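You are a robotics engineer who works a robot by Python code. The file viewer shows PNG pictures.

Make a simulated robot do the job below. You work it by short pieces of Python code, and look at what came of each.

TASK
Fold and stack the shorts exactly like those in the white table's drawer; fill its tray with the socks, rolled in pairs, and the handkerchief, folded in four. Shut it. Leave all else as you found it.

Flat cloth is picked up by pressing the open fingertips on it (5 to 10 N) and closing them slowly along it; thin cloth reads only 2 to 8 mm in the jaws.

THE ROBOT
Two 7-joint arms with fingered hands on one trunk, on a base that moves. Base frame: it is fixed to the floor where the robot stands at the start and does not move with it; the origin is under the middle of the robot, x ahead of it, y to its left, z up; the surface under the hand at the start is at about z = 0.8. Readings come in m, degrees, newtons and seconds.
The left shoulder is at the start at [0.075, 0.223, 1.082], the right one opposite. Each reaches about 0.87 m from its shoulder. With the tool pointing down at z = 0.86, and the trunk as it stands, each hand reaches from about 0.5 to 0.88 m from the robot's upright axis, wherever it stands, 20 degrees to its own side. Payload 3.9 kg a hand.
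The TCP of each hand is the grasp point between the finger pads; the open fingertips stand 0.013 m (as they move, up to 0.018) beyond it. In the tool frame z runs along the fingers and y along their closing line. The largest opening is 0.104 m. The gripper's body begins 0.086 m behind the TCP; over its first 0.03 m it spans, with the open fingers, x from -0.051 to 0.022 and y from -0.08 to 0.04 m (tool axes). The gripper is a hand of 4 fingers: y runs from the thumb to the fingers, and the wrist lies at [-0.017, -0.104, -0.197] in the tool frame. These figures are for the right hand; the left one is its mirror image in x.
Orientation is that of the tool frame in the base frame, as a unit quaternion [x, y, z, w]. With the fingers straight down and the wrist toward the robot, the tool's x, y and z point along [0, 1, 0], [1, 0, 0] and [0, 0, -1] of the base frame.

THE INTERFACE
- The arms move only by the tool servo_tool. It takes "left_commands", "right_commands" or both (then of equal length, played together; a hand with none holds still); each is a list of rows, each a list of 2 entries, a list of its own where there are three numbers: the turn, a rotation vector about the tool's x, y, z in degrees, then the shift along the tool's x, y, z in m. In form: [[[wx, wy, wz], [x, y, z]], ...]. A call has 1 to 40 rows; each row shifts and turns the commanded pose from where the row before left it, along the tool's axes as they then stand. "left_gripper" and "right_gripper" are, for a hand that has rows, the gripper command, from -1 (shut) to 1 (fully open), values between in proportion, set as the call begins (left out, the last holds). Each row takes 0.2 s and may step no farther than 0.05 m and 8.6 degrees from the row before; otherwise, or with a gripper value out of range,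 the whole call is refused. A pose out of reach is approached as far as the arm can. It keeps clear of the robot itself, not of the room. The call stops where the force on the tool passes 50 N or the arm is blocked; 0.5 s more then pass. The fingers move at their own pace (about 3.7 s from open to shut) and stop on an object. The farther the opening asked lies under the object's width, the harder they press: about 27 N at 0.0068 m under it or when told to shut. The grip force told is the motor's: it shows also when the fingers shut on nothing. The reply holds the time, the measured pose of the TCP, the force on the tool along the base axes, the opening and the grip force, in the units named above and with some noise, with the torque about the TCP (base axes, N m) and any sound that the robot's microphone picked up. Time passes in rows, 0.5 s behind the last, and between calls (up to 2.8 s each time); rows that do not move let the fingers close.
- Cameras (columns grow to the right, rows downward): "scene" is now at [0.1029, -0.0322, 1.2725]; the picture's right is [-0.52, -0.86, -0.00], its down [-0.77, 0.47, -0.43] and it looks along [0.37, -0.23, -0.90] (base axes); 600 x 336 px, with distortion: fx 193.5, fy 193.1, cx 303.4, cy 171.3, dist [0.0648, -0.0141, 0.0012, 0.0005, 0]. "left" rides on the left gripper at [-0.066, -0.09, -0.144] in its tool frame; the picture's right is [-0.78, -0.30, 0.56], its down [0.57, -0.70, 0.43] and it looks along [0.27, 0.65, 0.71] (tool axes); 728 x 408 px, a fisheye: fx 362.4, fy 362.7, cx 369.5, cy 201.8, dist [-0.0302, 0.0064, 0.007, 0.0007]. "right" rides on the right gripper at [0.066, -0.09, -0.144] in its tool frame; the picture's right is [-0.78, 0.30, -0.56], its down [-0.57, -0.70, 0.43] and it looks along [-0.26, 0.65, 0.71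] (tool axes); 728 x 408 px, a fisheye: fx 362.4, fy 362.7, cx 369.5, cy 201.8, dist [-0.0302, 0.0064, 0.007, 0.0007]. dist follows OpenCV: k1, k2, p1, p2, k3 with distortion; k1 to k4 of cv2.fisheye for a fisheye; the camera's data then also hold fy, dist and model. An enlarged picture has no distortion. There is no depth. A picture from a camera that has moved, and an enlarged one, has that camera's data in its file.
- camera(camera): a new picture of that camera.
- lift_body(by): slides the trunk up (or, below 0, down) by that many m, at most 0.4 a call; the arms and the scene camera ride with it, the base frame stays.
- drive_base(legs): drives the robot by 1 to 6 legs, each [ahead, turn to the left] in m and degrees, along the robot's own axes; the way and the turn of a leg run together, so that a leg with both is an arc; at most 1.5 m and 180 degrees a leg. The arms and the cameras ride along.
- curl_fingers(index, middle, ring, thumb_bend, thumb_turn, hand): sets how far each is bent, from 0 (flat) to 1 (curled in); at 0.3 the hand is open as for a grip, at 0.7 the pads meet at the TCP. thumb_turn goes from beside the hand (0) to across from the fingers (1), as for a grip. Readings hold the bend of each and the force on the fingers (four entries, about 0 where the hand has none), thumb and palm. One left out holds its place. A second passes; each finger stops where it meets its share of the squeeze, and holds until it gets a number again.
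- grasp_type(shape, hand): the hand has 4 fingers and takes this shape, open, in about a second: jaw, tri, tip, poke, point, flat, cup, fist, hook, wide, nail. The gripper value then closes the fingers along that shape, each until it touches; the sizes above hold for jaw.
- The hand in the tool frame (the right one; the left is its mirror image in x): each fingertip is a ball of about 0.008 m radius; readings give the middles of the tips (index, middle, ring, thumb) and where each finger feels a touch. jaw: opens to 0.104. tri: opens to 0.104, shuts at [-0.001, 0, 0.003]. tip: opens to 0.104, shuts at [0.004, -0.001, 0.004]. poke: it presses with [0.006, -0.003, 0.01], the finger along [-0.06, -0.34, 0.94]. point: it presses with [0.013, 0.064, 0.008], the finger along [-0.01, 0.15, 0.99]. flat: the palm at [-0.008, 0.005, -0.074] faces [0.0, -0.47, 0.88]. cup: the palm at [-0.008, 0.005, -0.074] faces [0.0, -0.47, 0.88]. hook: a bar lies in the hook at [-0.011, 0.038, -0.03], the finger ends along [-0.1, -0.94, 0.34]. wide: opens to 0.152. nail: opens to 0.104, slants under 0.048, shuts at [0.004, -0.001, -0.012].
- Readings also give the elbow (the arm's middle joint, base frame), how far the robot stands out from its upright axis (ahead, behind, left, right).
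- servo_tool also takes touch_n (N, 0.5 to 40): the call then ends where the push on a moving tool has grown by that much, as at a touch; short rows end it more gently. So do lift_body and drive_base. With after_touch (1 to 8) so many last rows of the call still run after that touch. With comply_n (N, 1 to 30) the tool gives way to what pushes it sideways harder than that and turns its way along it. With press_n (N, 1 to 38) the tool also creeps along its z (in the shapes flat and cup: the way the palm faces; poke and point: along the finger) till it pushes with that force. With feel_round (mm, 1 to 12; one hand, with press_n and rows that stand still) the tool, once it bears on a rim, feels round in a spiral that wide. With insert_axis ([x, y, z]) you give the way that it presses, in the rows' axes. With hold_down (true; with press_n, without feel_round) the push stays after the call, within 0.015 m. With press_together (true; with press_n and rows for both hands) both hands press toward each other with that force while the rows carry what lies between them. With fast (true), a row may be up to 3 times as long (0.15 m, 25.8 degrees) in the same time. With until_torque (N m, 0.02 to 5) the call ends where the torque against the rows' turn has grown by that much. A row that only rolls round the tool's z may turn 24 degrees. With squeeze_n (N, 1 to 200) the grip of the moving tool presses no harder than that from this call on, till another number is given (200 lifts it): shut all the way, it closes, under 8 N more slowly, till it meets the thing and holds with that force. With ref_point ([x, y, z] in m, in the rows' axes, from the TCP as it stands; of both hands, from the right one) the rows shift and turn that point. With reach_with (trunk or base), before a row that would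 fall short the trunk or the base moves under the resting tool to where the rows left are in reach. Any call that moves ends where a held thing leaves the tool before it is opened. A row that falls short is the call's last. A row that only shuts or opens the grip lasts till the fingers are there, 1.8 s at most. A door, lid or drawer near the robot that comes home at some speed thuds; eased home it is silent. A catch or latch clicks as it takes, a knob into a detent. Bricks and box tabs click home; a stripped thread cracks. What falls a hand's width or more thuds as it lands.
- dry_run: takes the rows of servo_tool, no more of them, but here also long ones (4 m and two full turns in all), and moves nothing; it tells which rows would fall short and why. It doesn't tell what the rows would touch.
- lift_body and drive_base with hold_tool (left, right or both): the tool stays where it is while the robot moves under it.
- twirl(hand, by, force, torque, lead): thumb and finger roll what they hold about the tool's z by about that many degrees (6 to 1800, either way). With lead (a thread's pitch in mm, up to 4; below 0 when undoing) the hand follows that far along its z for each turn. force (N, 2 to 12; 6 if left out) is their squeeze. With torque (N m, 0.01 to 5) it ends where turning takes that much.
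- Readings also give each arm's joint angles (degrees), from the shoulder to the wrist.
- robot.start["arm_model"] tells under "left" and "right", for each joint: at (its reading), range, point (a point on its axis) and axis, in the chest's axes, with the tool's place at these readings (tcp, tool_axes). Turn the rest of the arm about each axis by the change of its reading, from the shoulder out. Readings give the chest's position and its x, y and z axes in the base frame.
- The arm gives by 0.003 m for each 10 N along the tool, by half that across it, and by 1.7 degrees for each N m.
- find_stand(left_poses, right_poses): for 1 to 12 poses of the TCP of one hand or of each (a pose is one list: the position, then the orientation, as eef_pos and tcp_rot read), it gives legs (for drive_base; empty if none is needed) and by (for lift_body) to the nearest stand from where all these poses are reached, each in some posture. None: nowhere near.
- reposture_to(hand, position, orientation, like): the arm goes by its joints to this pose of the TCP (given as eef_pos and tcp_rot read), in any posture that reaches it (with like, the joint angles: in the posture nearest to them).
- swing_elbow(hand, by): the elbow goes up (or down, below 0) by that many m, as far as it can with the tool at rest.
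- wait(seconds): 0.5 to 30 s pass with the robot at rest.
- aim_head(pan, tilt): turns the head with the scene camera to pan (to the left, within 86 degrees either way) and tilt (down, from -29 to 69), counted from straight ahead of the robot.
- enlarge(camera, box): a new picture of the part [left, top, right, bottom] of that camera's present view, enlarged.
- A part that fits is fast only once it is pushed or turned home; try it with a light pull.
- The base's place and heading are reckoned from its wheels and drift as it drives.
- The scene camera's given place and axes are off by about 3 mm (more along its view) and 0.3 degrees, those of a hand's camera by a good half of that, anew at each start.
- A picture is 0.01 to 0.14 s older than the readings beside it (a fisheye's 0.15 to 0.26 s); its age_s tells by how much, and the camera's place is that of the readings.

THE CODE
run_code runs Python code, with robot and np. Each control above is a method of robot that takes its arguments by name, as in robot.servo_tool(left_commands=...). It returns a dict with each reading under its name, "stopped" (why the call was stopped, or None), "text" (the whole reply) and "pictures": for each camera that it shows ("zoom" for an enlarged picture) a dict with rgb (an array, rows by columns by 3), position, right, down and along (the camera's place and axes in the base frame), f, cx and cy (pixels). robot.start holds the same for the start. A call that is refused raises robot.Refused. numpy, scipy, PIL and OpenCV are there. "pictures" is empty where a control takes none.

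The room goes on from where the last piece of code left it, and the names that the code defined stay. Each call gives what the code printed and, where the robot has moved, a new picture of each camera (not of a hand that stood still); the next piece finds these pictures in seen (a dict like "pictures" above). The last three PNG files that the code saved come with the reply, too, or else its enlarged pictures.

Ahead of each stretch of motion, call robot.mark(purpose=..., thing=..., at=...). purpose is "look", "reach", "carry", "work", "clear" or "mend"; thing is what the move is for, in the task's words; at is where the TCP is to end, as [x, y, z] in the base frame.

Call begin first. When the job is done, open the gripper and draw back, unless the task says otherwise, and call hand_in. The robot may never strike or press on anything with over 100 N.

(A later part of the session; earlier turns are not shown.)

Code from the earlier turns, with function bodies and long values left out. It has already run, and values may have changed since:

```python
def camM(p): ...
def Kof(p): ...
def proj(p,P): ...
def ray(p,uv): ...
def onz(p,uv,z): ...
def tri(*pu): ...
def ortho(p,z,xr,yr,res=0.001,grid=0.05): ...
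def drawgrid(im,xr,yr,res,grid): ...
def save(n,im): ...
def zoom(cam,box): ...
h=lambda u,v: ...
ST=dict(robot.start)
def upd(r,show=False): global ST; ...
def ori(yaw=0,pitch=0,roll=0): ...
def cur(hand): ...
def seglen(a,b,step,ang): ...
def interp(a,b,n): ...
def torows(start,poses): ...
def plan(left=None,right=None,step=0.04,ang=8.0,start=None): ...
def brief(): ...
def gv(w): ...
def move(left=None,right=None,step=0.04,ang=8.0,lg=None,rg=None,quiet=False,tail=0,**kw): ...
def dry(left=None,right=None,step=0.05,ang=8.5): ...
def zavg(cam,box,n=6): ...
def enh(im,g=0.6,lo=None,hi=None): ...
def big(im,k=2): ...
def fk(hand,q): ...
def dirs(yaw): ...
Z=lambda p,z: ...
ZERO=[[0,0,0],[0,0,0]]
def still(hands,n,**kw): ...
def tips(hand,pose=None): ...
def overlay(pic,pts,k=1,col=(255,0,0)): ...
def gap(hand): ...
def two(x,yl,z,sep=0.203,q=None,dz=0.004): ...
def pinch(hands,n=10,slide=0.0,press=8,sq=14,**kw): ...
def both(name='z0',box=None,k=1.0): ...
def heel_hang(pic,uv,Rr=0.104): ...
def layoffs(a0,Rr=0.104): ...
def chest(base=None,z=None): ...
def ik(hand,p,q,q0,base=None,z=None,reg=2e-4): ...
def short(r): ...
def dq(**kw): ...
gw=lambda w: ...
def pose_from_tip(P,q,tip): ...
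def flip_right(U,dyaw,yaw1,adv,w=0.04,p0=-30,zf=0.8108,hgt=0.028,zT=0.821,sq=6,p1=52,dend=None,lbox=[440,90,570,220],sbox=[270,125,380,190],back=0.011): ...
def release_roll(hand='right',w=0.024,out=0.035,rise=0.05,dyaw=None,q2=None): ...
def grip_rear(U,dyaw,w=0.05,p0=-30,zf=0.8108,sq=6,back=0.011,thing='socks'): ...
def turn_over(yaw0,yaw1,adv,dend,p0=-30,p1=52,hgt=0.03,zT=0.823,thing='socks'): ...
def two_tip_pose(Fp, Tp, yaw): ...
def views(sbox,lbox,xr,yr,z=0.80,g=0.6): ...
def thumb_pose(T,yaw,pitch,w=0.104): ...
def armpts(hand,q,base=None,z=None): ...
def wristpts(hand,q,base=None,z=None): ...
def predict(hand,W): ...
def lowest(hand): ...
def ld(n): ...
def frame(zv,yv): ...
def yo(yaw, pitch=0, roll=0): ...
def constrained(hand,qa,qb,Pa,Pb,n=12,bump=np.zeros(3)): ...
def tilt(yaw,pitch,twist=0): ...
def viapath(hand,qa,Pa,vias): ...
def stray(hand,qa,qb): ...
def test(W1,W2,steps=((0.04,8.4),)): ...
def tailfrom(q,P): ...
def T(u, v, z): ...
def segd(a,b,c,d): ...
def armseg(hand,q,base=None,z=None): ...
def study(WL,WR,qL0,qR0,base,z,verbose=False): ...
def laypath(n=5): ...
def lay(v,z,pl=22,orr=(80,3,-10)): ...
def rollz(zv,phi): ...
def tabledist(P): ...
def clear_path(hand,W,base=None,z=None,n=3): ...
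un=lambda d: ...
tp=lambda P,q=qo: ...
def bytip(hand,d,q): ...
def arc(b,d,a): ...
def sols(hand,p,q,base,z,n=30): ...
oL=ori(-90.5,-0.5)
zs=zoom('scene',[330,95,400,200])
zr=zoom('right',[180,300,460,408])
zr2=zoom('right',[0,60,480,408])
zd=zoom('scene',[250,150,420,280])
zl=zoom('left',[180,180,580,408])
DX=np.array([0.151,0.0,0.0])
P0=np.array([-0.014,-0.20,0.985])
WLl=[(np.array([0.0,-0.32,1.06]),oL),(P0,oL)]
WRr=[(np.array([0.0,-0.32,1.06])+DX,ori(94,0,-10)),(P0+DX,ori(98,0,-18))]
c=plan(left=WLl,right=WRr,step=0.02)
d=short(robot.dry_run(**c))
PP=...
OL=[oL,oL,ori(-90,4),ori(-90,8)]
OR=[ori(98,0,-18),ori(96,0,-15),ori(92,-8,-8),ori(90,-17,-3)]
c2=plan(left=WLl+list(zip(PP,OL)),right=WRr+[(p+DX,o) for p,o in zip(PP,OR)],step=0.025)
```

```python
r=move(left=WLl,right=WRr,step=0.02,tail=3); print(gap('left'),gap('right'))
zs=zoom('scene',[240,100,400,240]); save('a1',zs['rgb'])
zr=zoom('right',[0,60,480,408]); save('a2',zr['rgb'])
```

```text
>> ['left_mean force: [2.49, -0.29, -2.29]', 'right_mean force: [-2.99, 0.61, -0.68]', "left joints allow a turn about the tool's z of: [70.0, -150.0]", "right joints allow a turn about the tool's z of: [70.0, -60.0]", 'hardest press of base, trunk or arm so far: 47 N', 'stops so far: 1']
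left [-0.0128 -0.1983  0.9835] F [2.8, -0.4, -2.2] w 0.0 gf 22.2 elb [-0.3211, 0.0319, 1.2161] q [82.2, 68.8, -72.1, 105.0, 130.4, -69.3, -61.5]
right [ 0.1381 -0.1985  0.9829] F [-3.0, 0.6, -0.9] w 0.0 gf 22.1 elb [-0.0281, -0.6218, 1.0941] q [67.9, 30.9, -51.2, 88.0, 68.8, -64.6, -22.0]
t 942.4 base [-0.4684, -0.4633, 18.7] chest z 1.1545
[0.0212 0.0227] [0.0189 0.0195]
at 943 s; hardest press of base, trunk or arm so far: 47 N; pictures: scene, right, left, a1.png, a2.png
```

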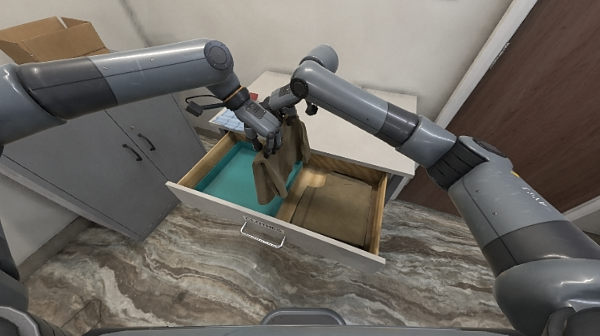

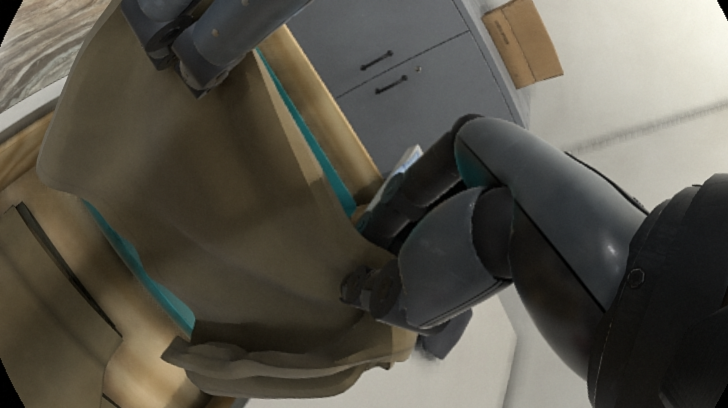

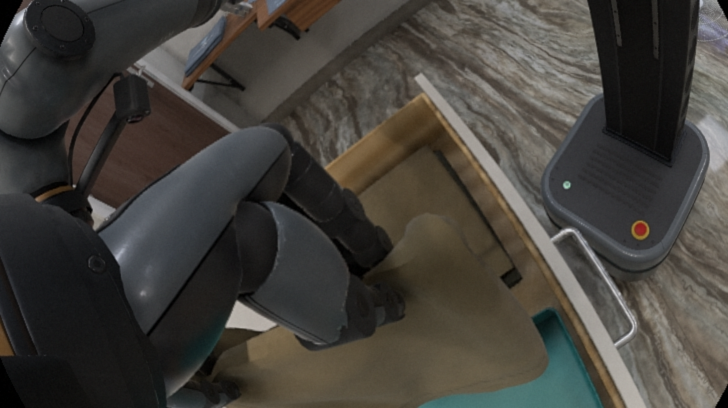

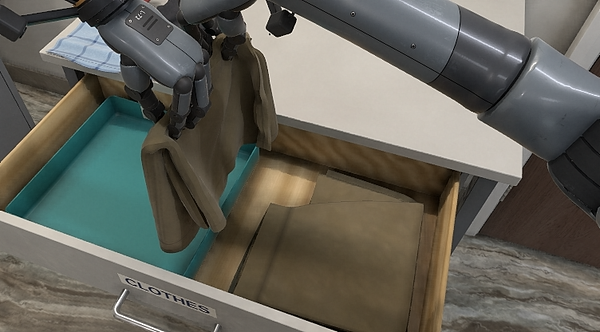

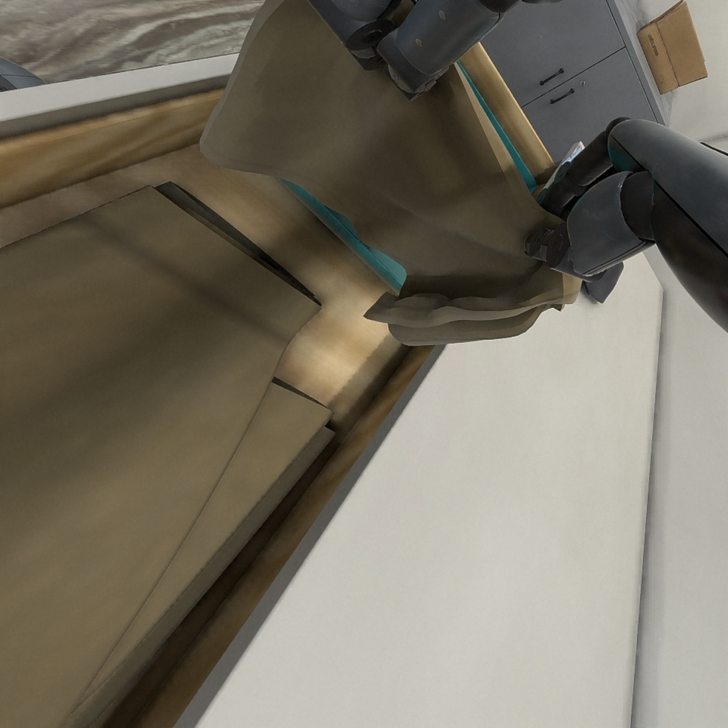

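```python
zs=zoom('scene',[270,110,330,175]); save('a1',zs['rgb'])
zr=zoom('right',[150,260,450,408]); save('a2',zr['rgb'])
zl=zoom('left',[130,270,400,408]); save('a3',zl['rgb'])
```

```text
at 945 s; hardest press of base, trunk or arm so far: 47 N; pictures: a1.png, a2.png, a3.png
```

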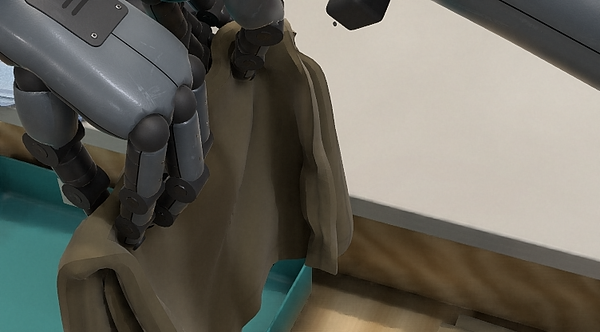

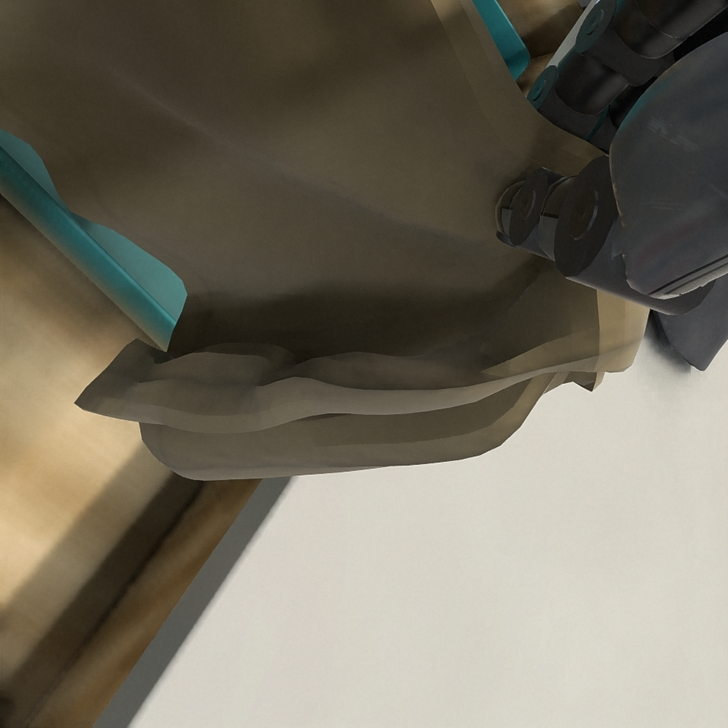

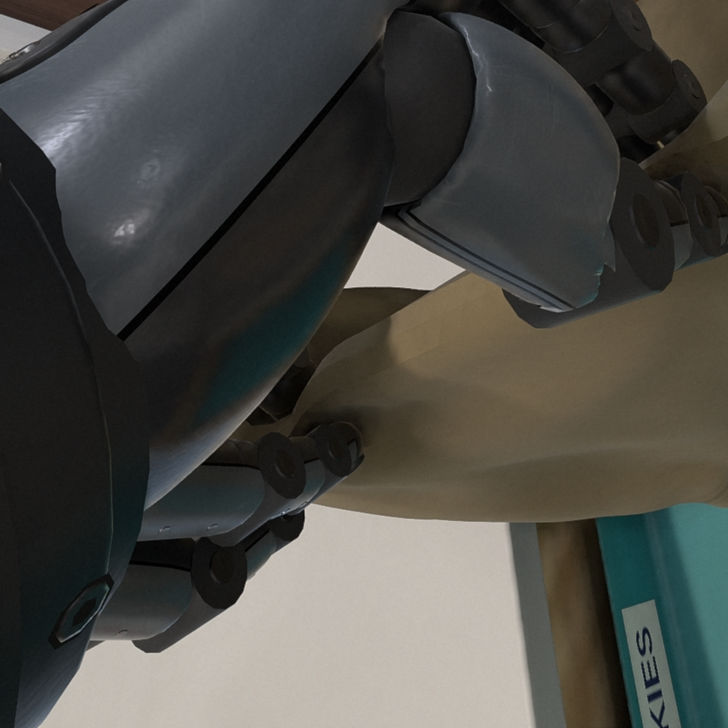

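```python
for n,a,b in (('corner',(337,274),(76,403)),('rim',(307,262),(138,340)),('hem base',(272,262),(186,292)),('2nd leg',(352,238),(180,476))):
    X,e=tri((zs,a),(zr,b)); print(n,X,e,'rel',(X-cur('right')[0]).round(3))
print(ST['right_fingertips'])
```

```text
corner [ 0.1382 -0.274   0.8086] [0.0011, 0.0011] rel [ 0.    -0.075 -0.174]
rim [ 0.1377 -0.2503  0.8144] [0.0011, 0.0011] rel [-0.    -0.052 -0.168]
hem base [ 0.1447 -0.2216  0.7966] [0.0015, 0.0015] rel [ 0.007 -0.023 -0.186]
2nd leg [ 0.1939 -0.2704  0.792 ] [0.0003, 0.0003] rel [ 0.056 -0.072 -0.191]
[[0.0076, 0.0074, 0.0043], [-0.0109, 0.0048, 0.0044], [-0.0282, 0.0005, 0.0019], [0.0013, -0.0103, 0.0023]]
at 945 s; hardest press of base, trunk or arm so far: 47 N; pictures: none, as the robot has not moved
```

```python
PL=[np.array([-0.003,-0.20,0.95]),np.array([0.015,-0.297,0.862]),np.array([0.014,-0.303,0.843]),np.array([-0.033,-0.318,0.834])]
PR=[PL[0]+DX,PL[1]+DX,PL[2]+DX,PL[3]+[0.138,0,-0.002]]
OR=[ori(98,0,-18),ori(98,0,-16),ori(98,0,-15),ori(98,0,-13)]
WLl=[(p,oL) for p in PL]; WRr=list(zip(PR,OR))
c=plan(left=WLl,right=WRr,step=[0.015,0.015,0.008,0.008]); d=short(robot.dry_run(**c)); print(len(c['left_commands']),d)
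if 'every row' in d:
    r=move(left=WLl,right=WRr,step=[0.015,0.015,0.008,0.008],tail=1); print(gap('left'),gap('right'))
zs=zoom('scene',[260,130,400,250]); save('a1',zs['rgb'])
zr=zoom('right',[0,60,480,408]); save('a2',zr['rgb'])
```

```text
23 every row is in reach
  >> ["left joints allow a turn about the tool's z of: [70.0, -20.0]", "right joints allow a turn about the tool's z of: [80.0, -120.0]", 'hardest press of base, trunk or arm so far: 47 N', 'stops so far: 1']
left [-0.0338 -0.3176  0.834 ] F [-0.2, 0.1, -1.4] w 0.0 gf 21.7 elb [-0.2641, -0.0001, 1.16] q [76.9, 53.2, -86.3, 111.5, 111.0, -46.0, -49.6]
right [ 0.1062 -0.3182  0.8327] F [-0.3, 0.2, -0.5] w 0.0 gf 22.0 elb [-0.0719, -0.737, 1.0271] q [44.6, 45.7, -52.7, 104.2, 66.1, -54.5, -27.0]
t 950.8 base [-0.4684, -0.4633, 18.7] chest z 1.1548
[0.0212 0.0227] [0.0189 0.0195]
at 951 s; hardest press of base, trunk or arm so far: 47 N; pictures: scene, right, left, a1.png, a2.png
```

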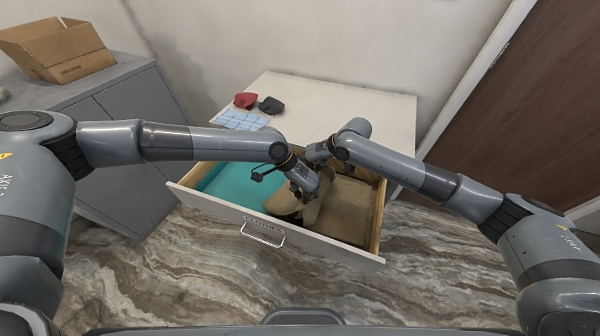

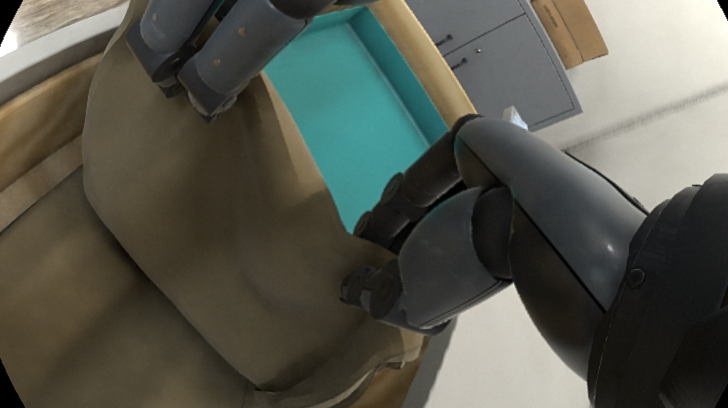

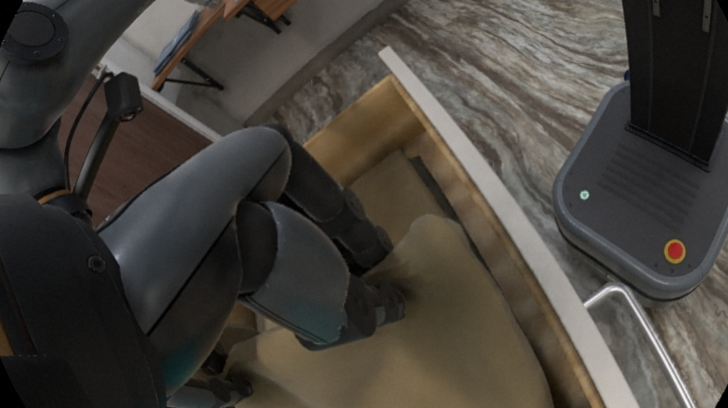

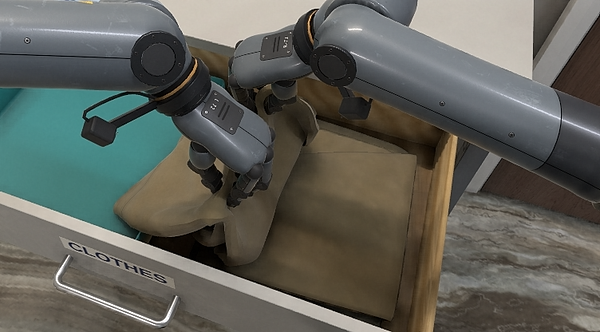

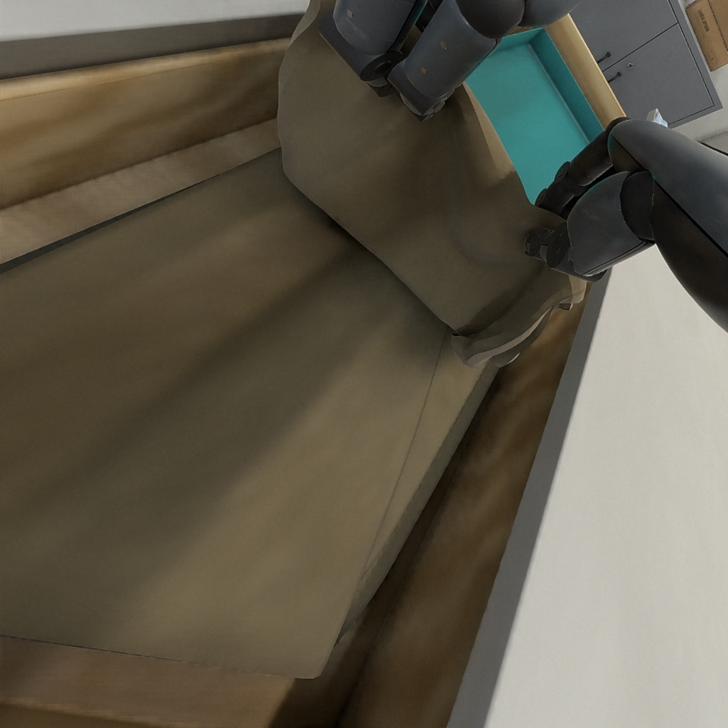

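```python
zr=zoom('right',[210,300,430,408]); save('a1',zr['rgb'])
for uv in ((452,337),(470,367),(505,366),(290,185),(380,260)): print(uv,onz(seen_z:=zoom('right',[0,60,480,408]),uv,0.675))
```

```text
(452, 337) [[ 0.1723 -0.3699  0.675 ]]
(470, 367) [[ 0.2096 -0.3807  0.675 ]]
(505, 366) [[ 0.2519 -0.36    0.675 ]]
(290, 185) [[-0.0288 -0.3573  0.675 ]]
(380, 260) [[ 0.0647 -0.3578  0.675 ]]
at 951 s; hardest press of base, trunk or arm so far: 47 N; pictures: a1.png
```

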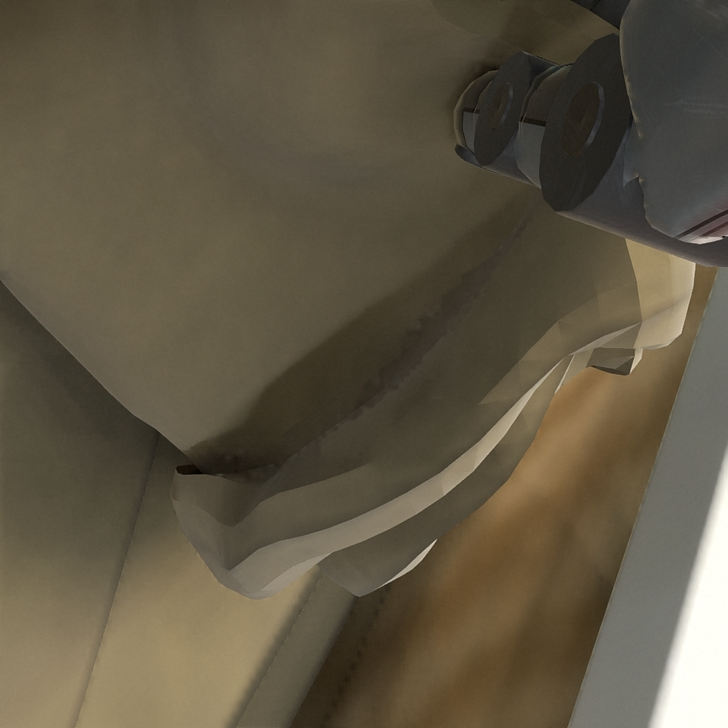

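```python
PL=[np.array([-0.032,-0.37,0.822]),np.array([-0.026,-0.42,0.792])]
PR=[PL[0]+[0.140,0,-0.002],PL[1]+[0.144,0,-0.001]]
WLl=list(zip(PL,[oL,ori(-90,2)])); WRr=list(zip(PR,[ori(96,-1,-12),ori(94,-4,-10)]))
c=plan(left=WLl,right=WRr,step=0.012); d=short(robot.dry_run(**c)); print(len(c['left_commands']),d)
if 'every row' in d:
    r=move(left=WLl,right=WRr,step=0.012,tail=1); print(gap('left'),gap('right'))
zs=zoom('scene',[270,140,400,250]); save('a1',zs['rgb'])
zr=zoom('right',[100,160,480,408]); save('a2',zr['rgb'])
```

```text
10 every row is in reach
  >> ["left joints allow a turn about the tool's z of: [60.0, -10.0]", "right joints allow a turn about the tool's z of: [70.0, -130.0]", 'hardest press of base, trunk or arm so far: 47 N', 'stops so far: 1']
left [-0.0252 -0.4198  0.7927] F [-0.6, 0.3, -0.5] w 0.0 gf 22.7 elb [-0.213, -0.0591, 1.128] q [76.7, 36.6, -90.8, 103.8, 103.3, -37.0, -39.6]
right [ 0.1175 -0.42    0.7908] F [-0.4, 0.9, -0.6] w 0.0 gf 21.8 elb [-0.0991, -0.7961, 1.034] q [36.2, 56.2, -49.8, 106.7, 70.8, -53.2, -30.8]
t 953.4 base [-0.4684, -0.4633, 18.7] chest z 1.1553
[0.0191 0.0205] [0.0183 0.0195]
at 953 s; hardest press of base, trunk or arm so far: 47 N; pictures: scene, right, left, a1.png, a2.png
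```

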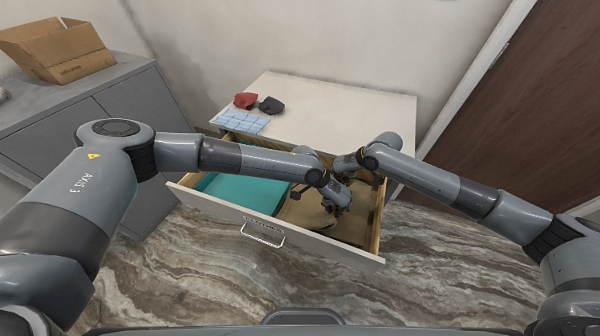

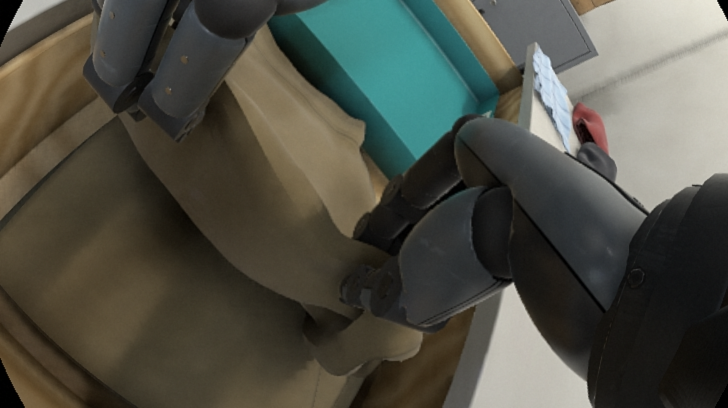

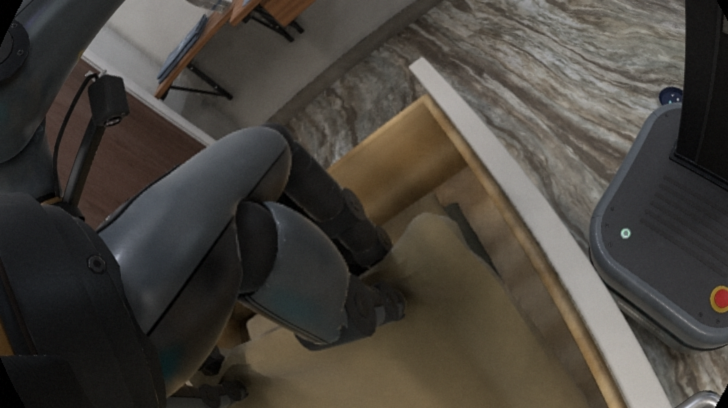

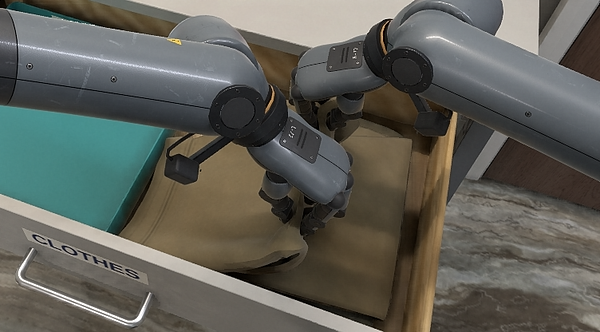

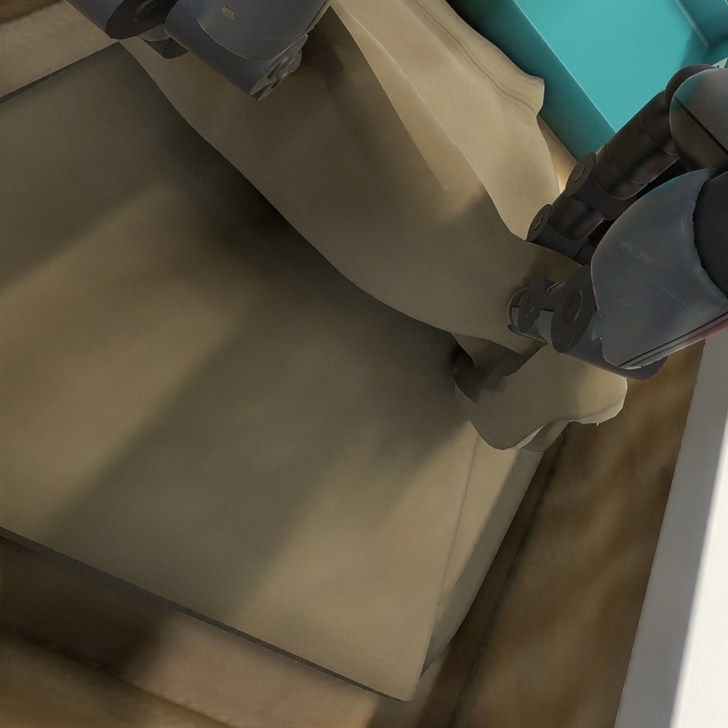

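```python
zr=zoom('right',[280,280,440,400]); save('a1',enh(zr['rgb']) if 'enh' in globals() else zr['rgb'])
zl=zoom('left',[150,270,330,408]); save('a2',enh(zl['rgb']))
zs=zoom('scene',[325,160,375,200]); save('a3',enh(zs['rgb']))
```

```text
at 953 s; hardest press of base, trunk or arm so far: 47 N; pictures: a1.png, a2.png, a3.png
```

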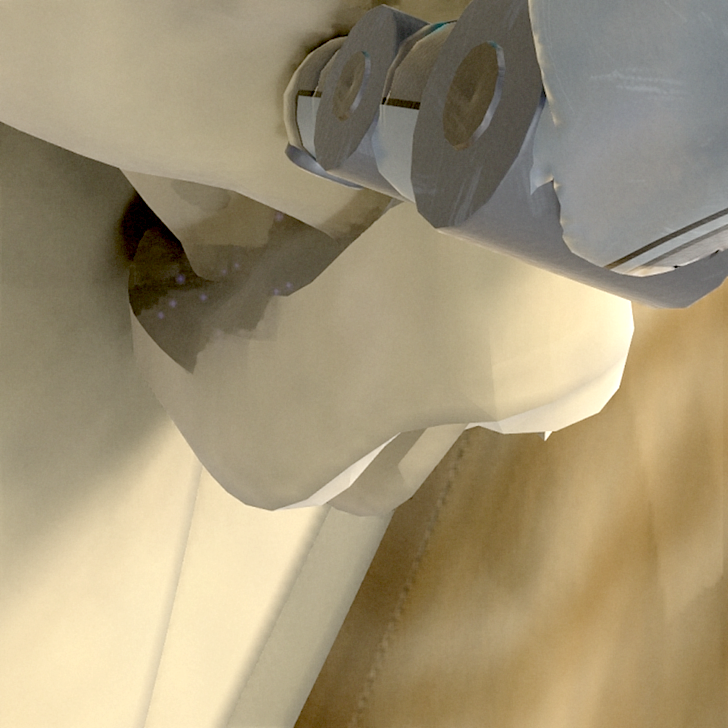

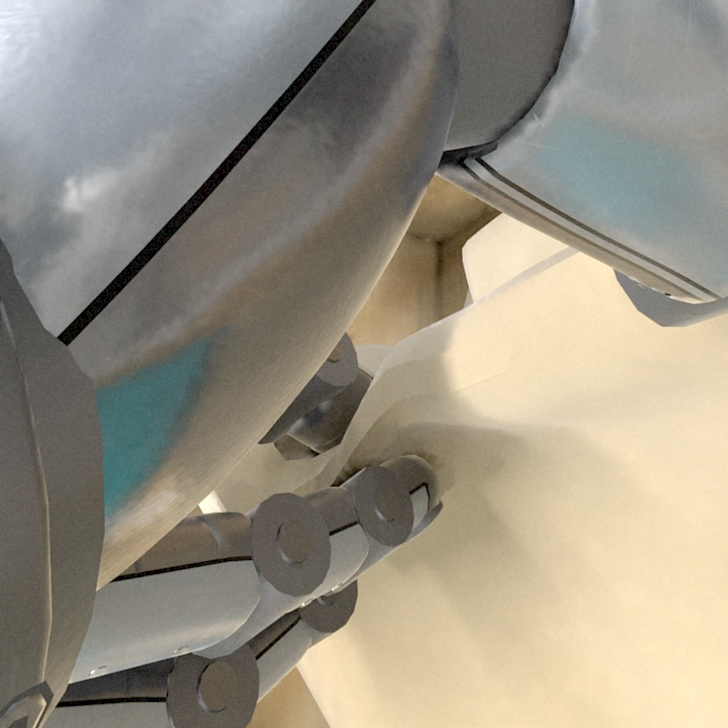

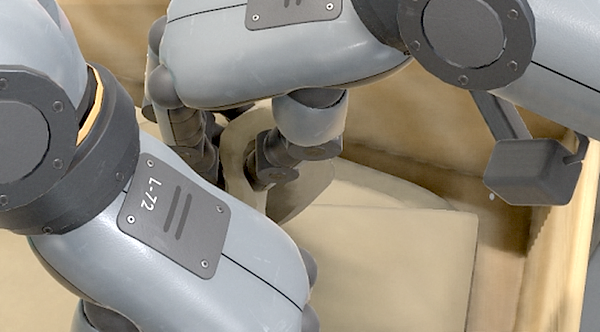

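```python
PL=[np.array([-0.012,-0.475,0.752]),np.array([-0.001,-0.512,0.712])]
PR=[PL[0]+[0.149,0,0],PL[1]+[0.151,0,0]]
WLl=list(zip(PL,[ori(-90,5),ori(-90,8)])); WRr=list(zip(PR,[ori(92,-11,-7),ori(90,-17,-4)]))
c=plan(left=WLl,right=WRr,step=0.01); d=short(robot.dry_run(**c)); print(len(c['left_commands']),d)
if 'every row' in d:
    r=move(left=WLl,right=WRr,step=0.01,touch_n=8); print(r['stopped'],gap('left'),gap('right'))
zs=zoom('scene',[280,150,400,255]); save('a1',zs['rgb'])
zr=zoom('right',[100,160,480,408]); save('a2',zr['rgb'])
```

```text
14 every row is in reach
  >> ["left joints allow a turn about the tool's z of: [40.0, -10.0]", "right joints allow a turn about the tool's z of: [60.0, -90.0]", 'hardest press of base, trunk or arm so far: 47 N', 'stops so far: 1']
left [-0.0015 -0.5119  0.7122] F [1.2, 0.1, 0.5] w 0.0 gf 21.6 elb [-0.1961, -0.1451, 1.0471] q [66.8, 15.3, -88.5, 79.4, 104.4, -34.8, -49.9]
right [ 0.1498 -0.5117  0.7127] F [-3.7, 2.4, 1.4] w 0.0 gf 22.0 elb [-0.097, -0.7871, 1.027] q [37.0, 54.3, -54.1, 91.3, 71.8, -58.2, -35.7]
t 958.8 base [-0.4684, -0.4633, 18.7] chest z 1.1547
None [0.0191 0.0205] [0.0201 0.0209]
at 959 s; hardest press of base, trunk or arm so far: 47 N; pictures: scene, right, left, a1.png, a2.png
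```

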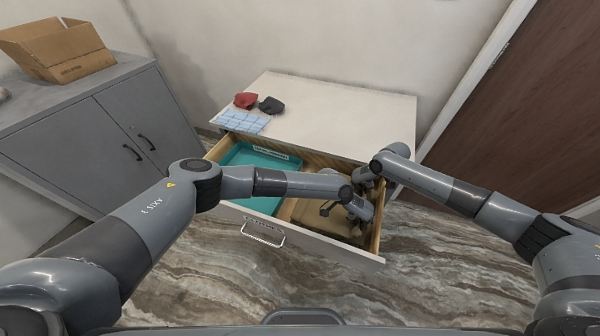

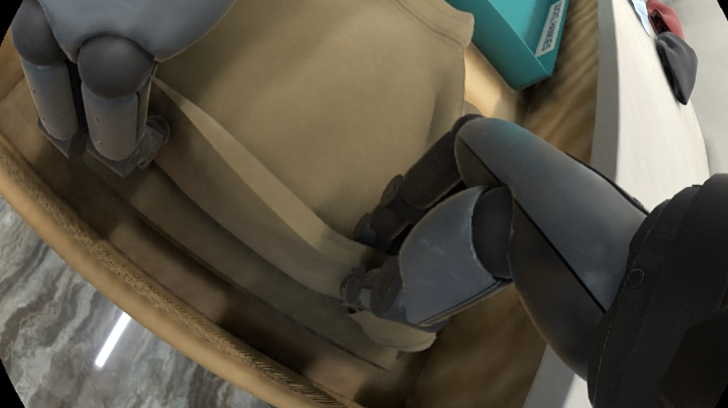

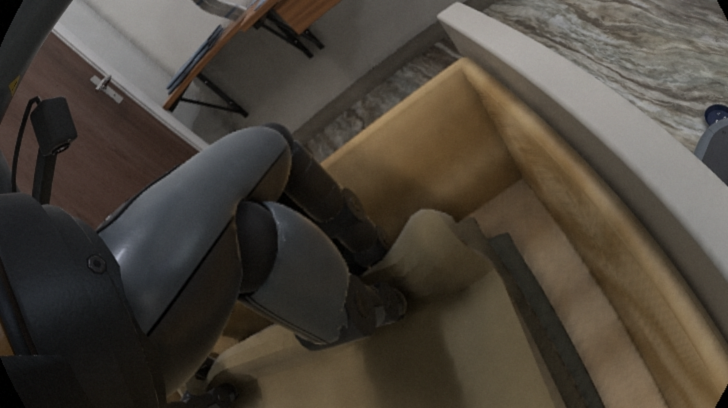

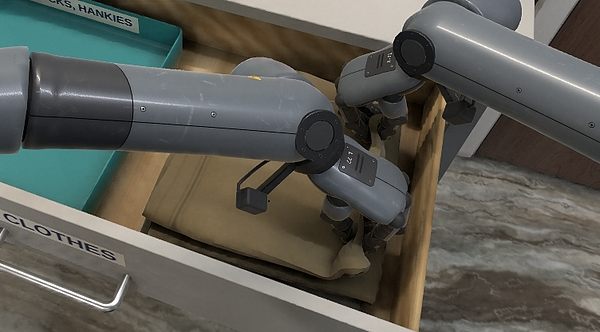

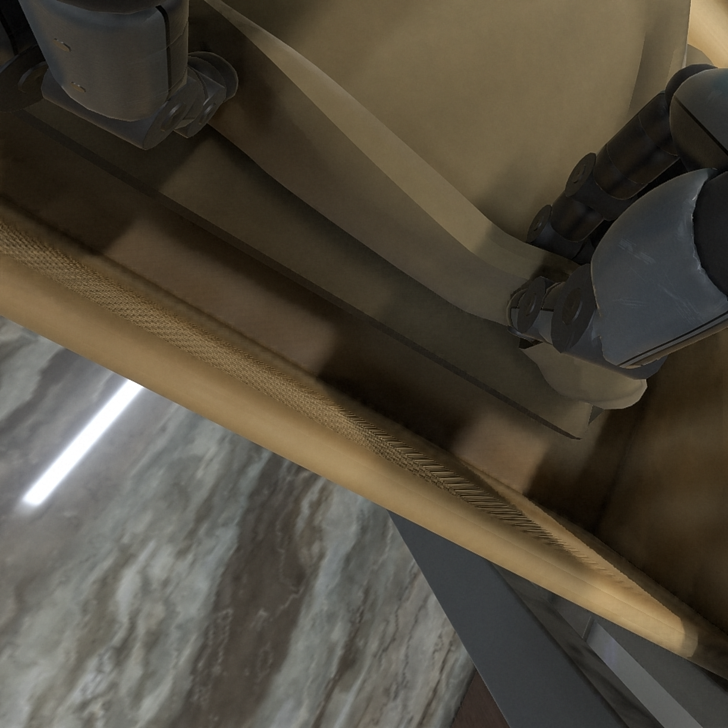

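```python
save('a1',enh(ortho(zs,0.68,(-0.12,0.30),(-0.62,-0.15),res=0.0006)))
zr=zoom('right',[330,0,600,230]); save('a2',zr['rgb'])
save('a3',enh(ortho(seen['right'],0.68,(-0.12,0.30),(-0.62,-0.15),res=0.0006)))
```

```text
at 959 s; hardest press of base, trunk or arm so far: 47 N; pictures: a1.png, a2.png, a3.png
```

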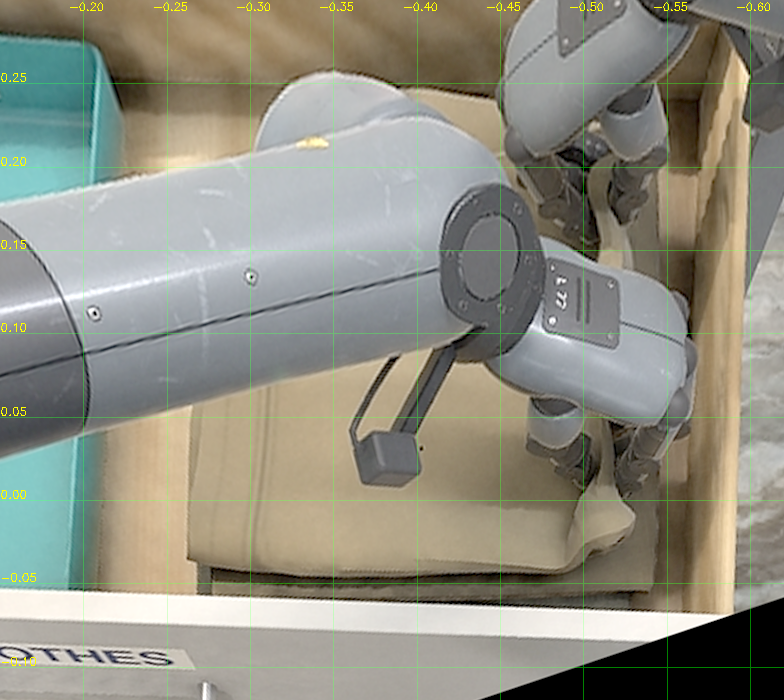

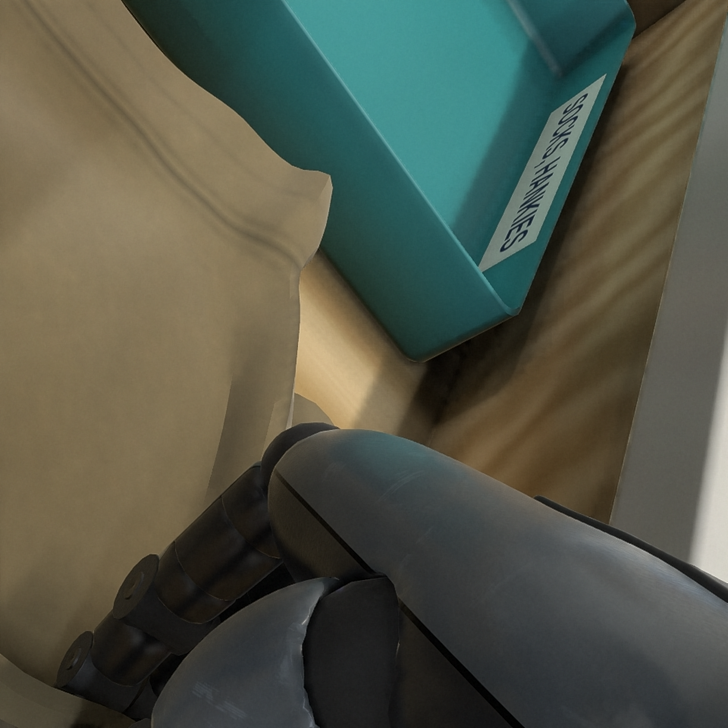

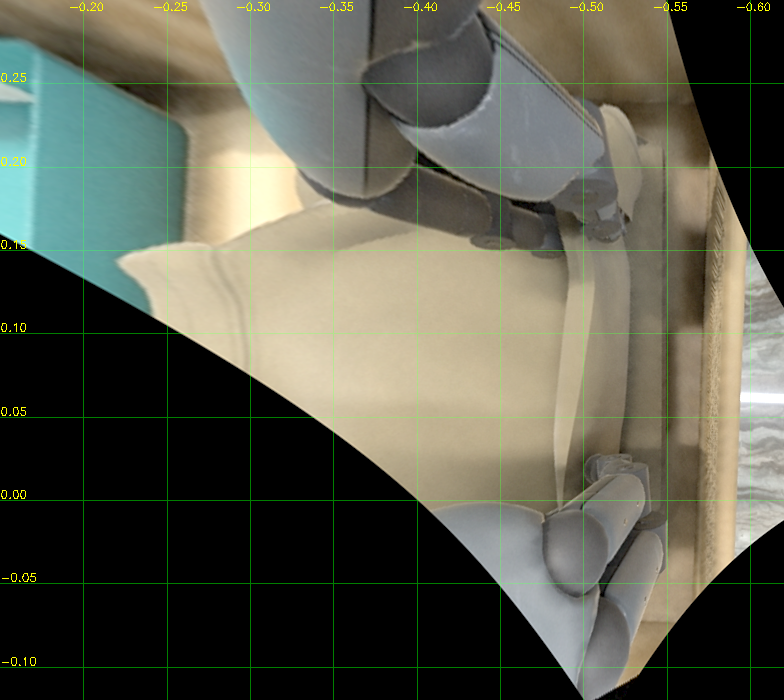

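```python
pl,ql=cur('left'); pr,qr=cur('right')
r=move(left=[(pl+[-0.008,-0.003,-0.006],ql)],right=[(pr+[-0.009,0.001,-0.004],qr)],step=0.006,quiet=True)
robot.mark(purpose='clear',thing='shorts',at=[0.0,-0.45,0.88])
r=upd(robot.servo_tool(left_commands=[ZERO]*5,right_commands=[ZERO]*5,left_gripper=gv(0.026),right_gripper=gv(0.024))); brief()
pl,ql=cur('left'); pr,qr=cur('right')
r=move(left=[(pl+[0,0.003,0.03],ql),(pl+[0,0.008,0.075],ql)],right=[(pr+[0,0.007,0.03],qr),(pr+[-0.003,0.014,0.075],qr)],step=[0.01,0.015],tail=2)
zs=zoom('scene',[280,150,400,255]); save('a1',zs['rgb'])
```

```text
>> ["left joints allow a turn about the tool's z of: [40.0, -10.0]", "right joints allow a turn about the tool's z of: [60.0, -140.0]", 'hardest press of base, trunk or arm so far: 47 N', 'stops so far: 1']
left [-0.0088 -0.5151  0.7064] F [-0.1, -0.8, 0.2] w 0.018 gf 0.5 elb [-0.1969, -0.1449, 1.0449] q [66.5, 15.3, -89.6, 80.5, 103.0, -33.3, -48.5]
right [ 0.1412 -0.5112  0.7079] F [-0.8, 0.3, 1.3] w 0.0162 gf 1.5 elb [-0.1, -0.7902, 1.0261] q [36.1, 54.5, -54.5, 92.6, 70.9, -58.0, -34.7]
t 963.3 base [-0.4684, -0.4633, 18.7] chest z 1.1547
  >> ['left_mean force: [-0.55, 0.04, 0.15]', 'right_mean force: [-0.49, 0.38, -0.15]', "left joints allow a turn about the tool's z of: [40.0, -10.0]", "right joints allow a turn about the tool's z of: [50.0, -140.0]", 'hardest press of base, trunk or arm so far: 47 N', 'stops so far: 1']
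left [-0.0095 -0.5074  0.7803] F [-0.5, -0.2, 0.0] w 0.0261 gf 0.0 elb [-0.19, -0.1152, 1.0918] q [73.8, 22.9, -88.2, 92.5, 103.0, -34.3, -39.7]
right [ 0.1384 -0.4973  0.7822] F [-0.4, 0.4, -0.1] w 0.0238 gf 0.0 elb [-0.093, -0.8002, 1.0521] q [39.3, 59.0, -50.7, 101.3, 73.6, -64.9, -29.2]
t 965.5 base [-0.4684, -0.4633, 18.7] chest z 1.1548
at 966 s; hardest press of base, trunk or arm so far: 47 N; pictures: scene, right, left, a1.png
```

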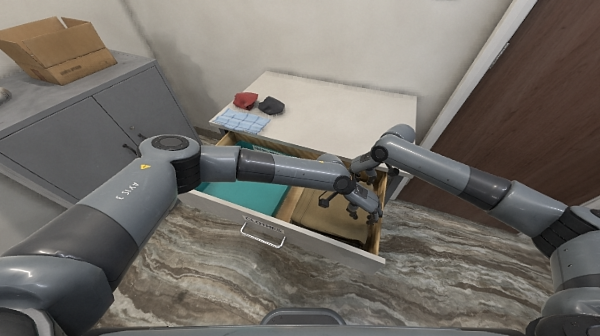

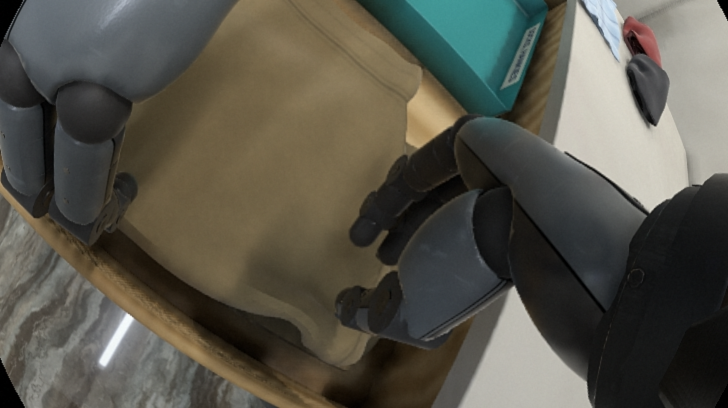

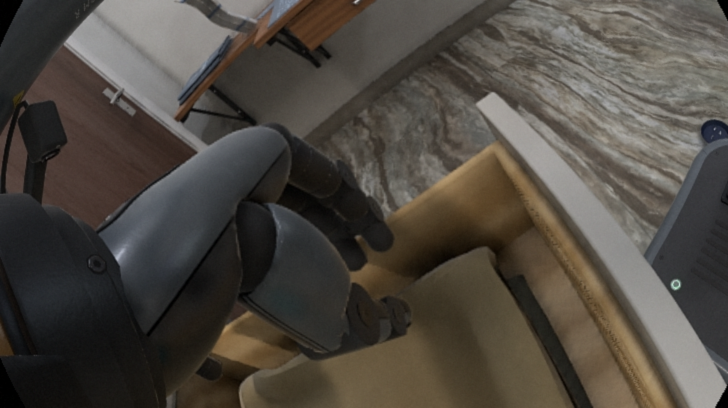

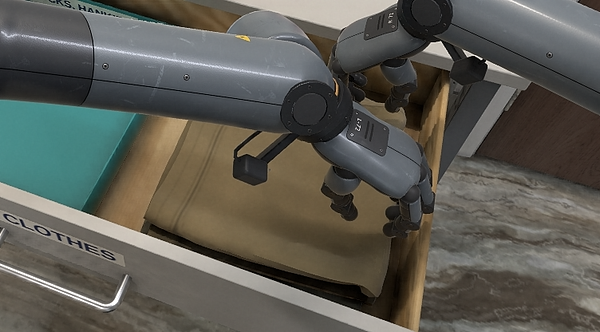

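```python
pl,ql=cur('left'); pr,qr=cur('right')
WLl=[(pl+[0.005,0.03,0.06],ori(-85,3)),(np.array([0.08,-0.05,0.95]),ori(-10,0))]
WRr=[(pr+[-0.005,-0.005,0.06],ori(88,-10,-3)),(np.array([0.14,-0.62,0.92]),ori(70,0,0))]
c=plan(left=WLl,right=WRr,step=0.04); d=short(robot.dry_run(**c)); print(len(c['left_commands']),d); print(predict('left',WLl))
if 'every row' in d: r=move(left=WLl,right=WRr,step=0.04)
zs=zoom('scene',[280,150,400,255]); save('a1',zs['rgb'])
save('a2',enh(ortho(zs,0.68,(-0.12,0.30),(-0.62,-0.15),res=0.0006)))
```

```text
14 every row is in reach
(array([1.145, 1.049, 1.031, 0.989]), array([ 83.,  76., -89., 104.,  84., -39.,  23.]))
  >> ["left joints allow a turn about the tool's z of: [100.0, -170.0]", "right joints allow a turn about the tool's z of: [170.0, -160.0]", 'hardest press of base, trunk or arm so far: 47 N', 'stops so far: 1']
left [ 0.0799 -0.0487  0.9478] F [-0.5, 0.0, 0.1] w 0.0261 gf 0.1 elb [-0.356, 0.0431, 1.2339] q [87.8, 77.0, -95.1, 105.3, 85.6, -36.4, 23.5]
right [ 0.1395 -0.6208  0.9197] F [-0.3, 0.5, -0.3] w 0.0238 gf 0.1 elb [-0.1799, -0.903, 1.166] q [17.3, 92.0, -20.9, 112.6, 109.3, -52.1, -31.9]
t 968.8 base [-0.4684, -0.4633, 18.7] chest z 1.1543
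at 969 s; hardest press of base, trunk or arm so far: 47 N; pictures: scene, right, left, a1.png, a2.png
```

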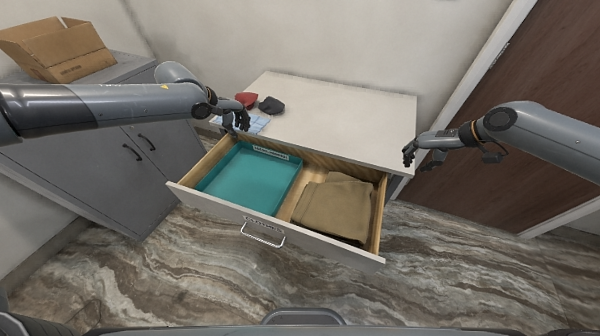

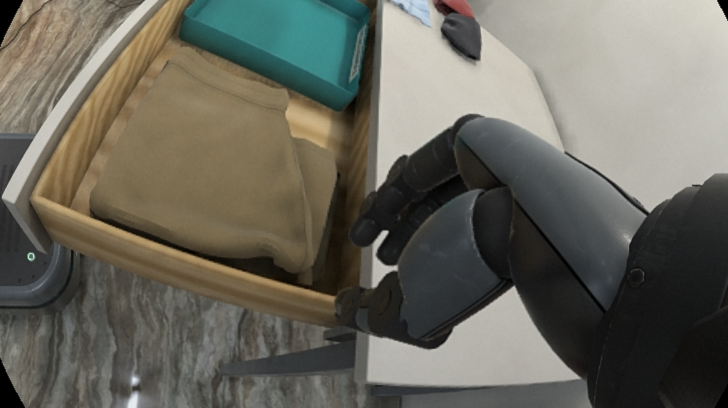

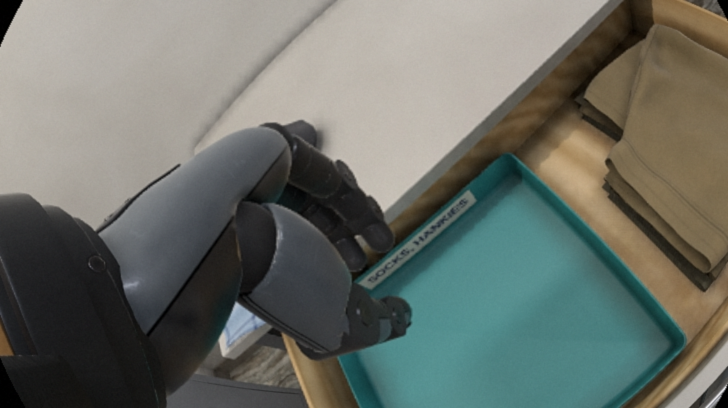

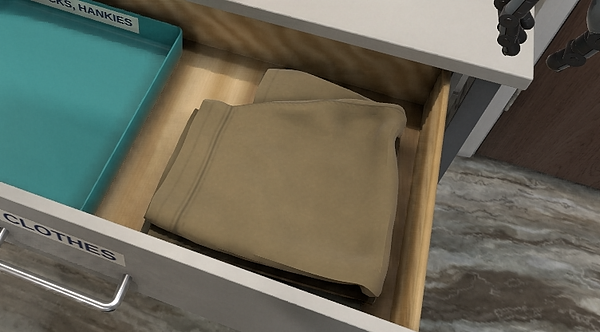

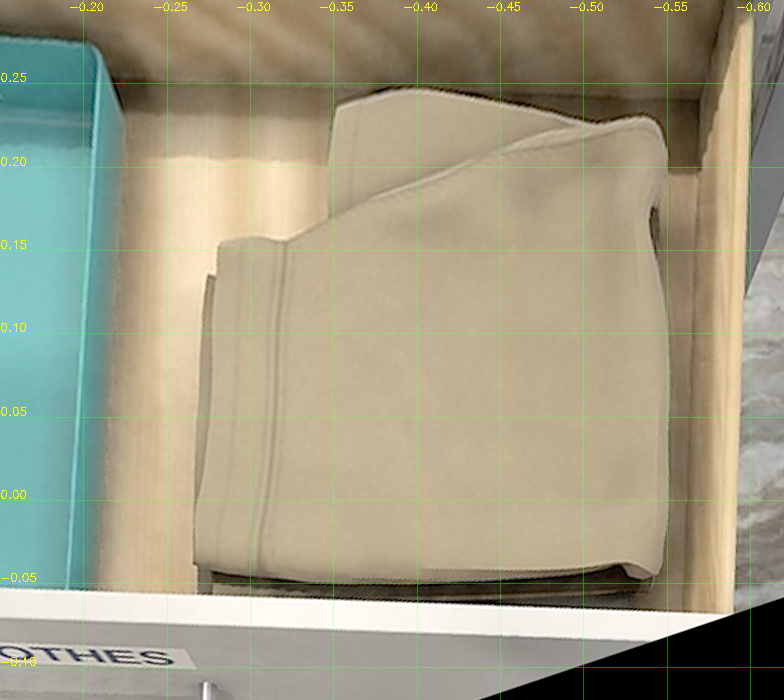

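```python
zr=zoom('right',[210,110,390,310]); save('a1',enh(zr['rgb']))
zl=zoom('left',[550,0,728,200]); save('a2',enh(zl['rgb']))
zl2=zoom('left',[570,130,728,310]); save('a3',enh(zl2['rgb']))
```

```text
at 969 s; hardest press of base, trunk or arm so far: 47 N; pictures: a1.png, a2.png, a3.png
```

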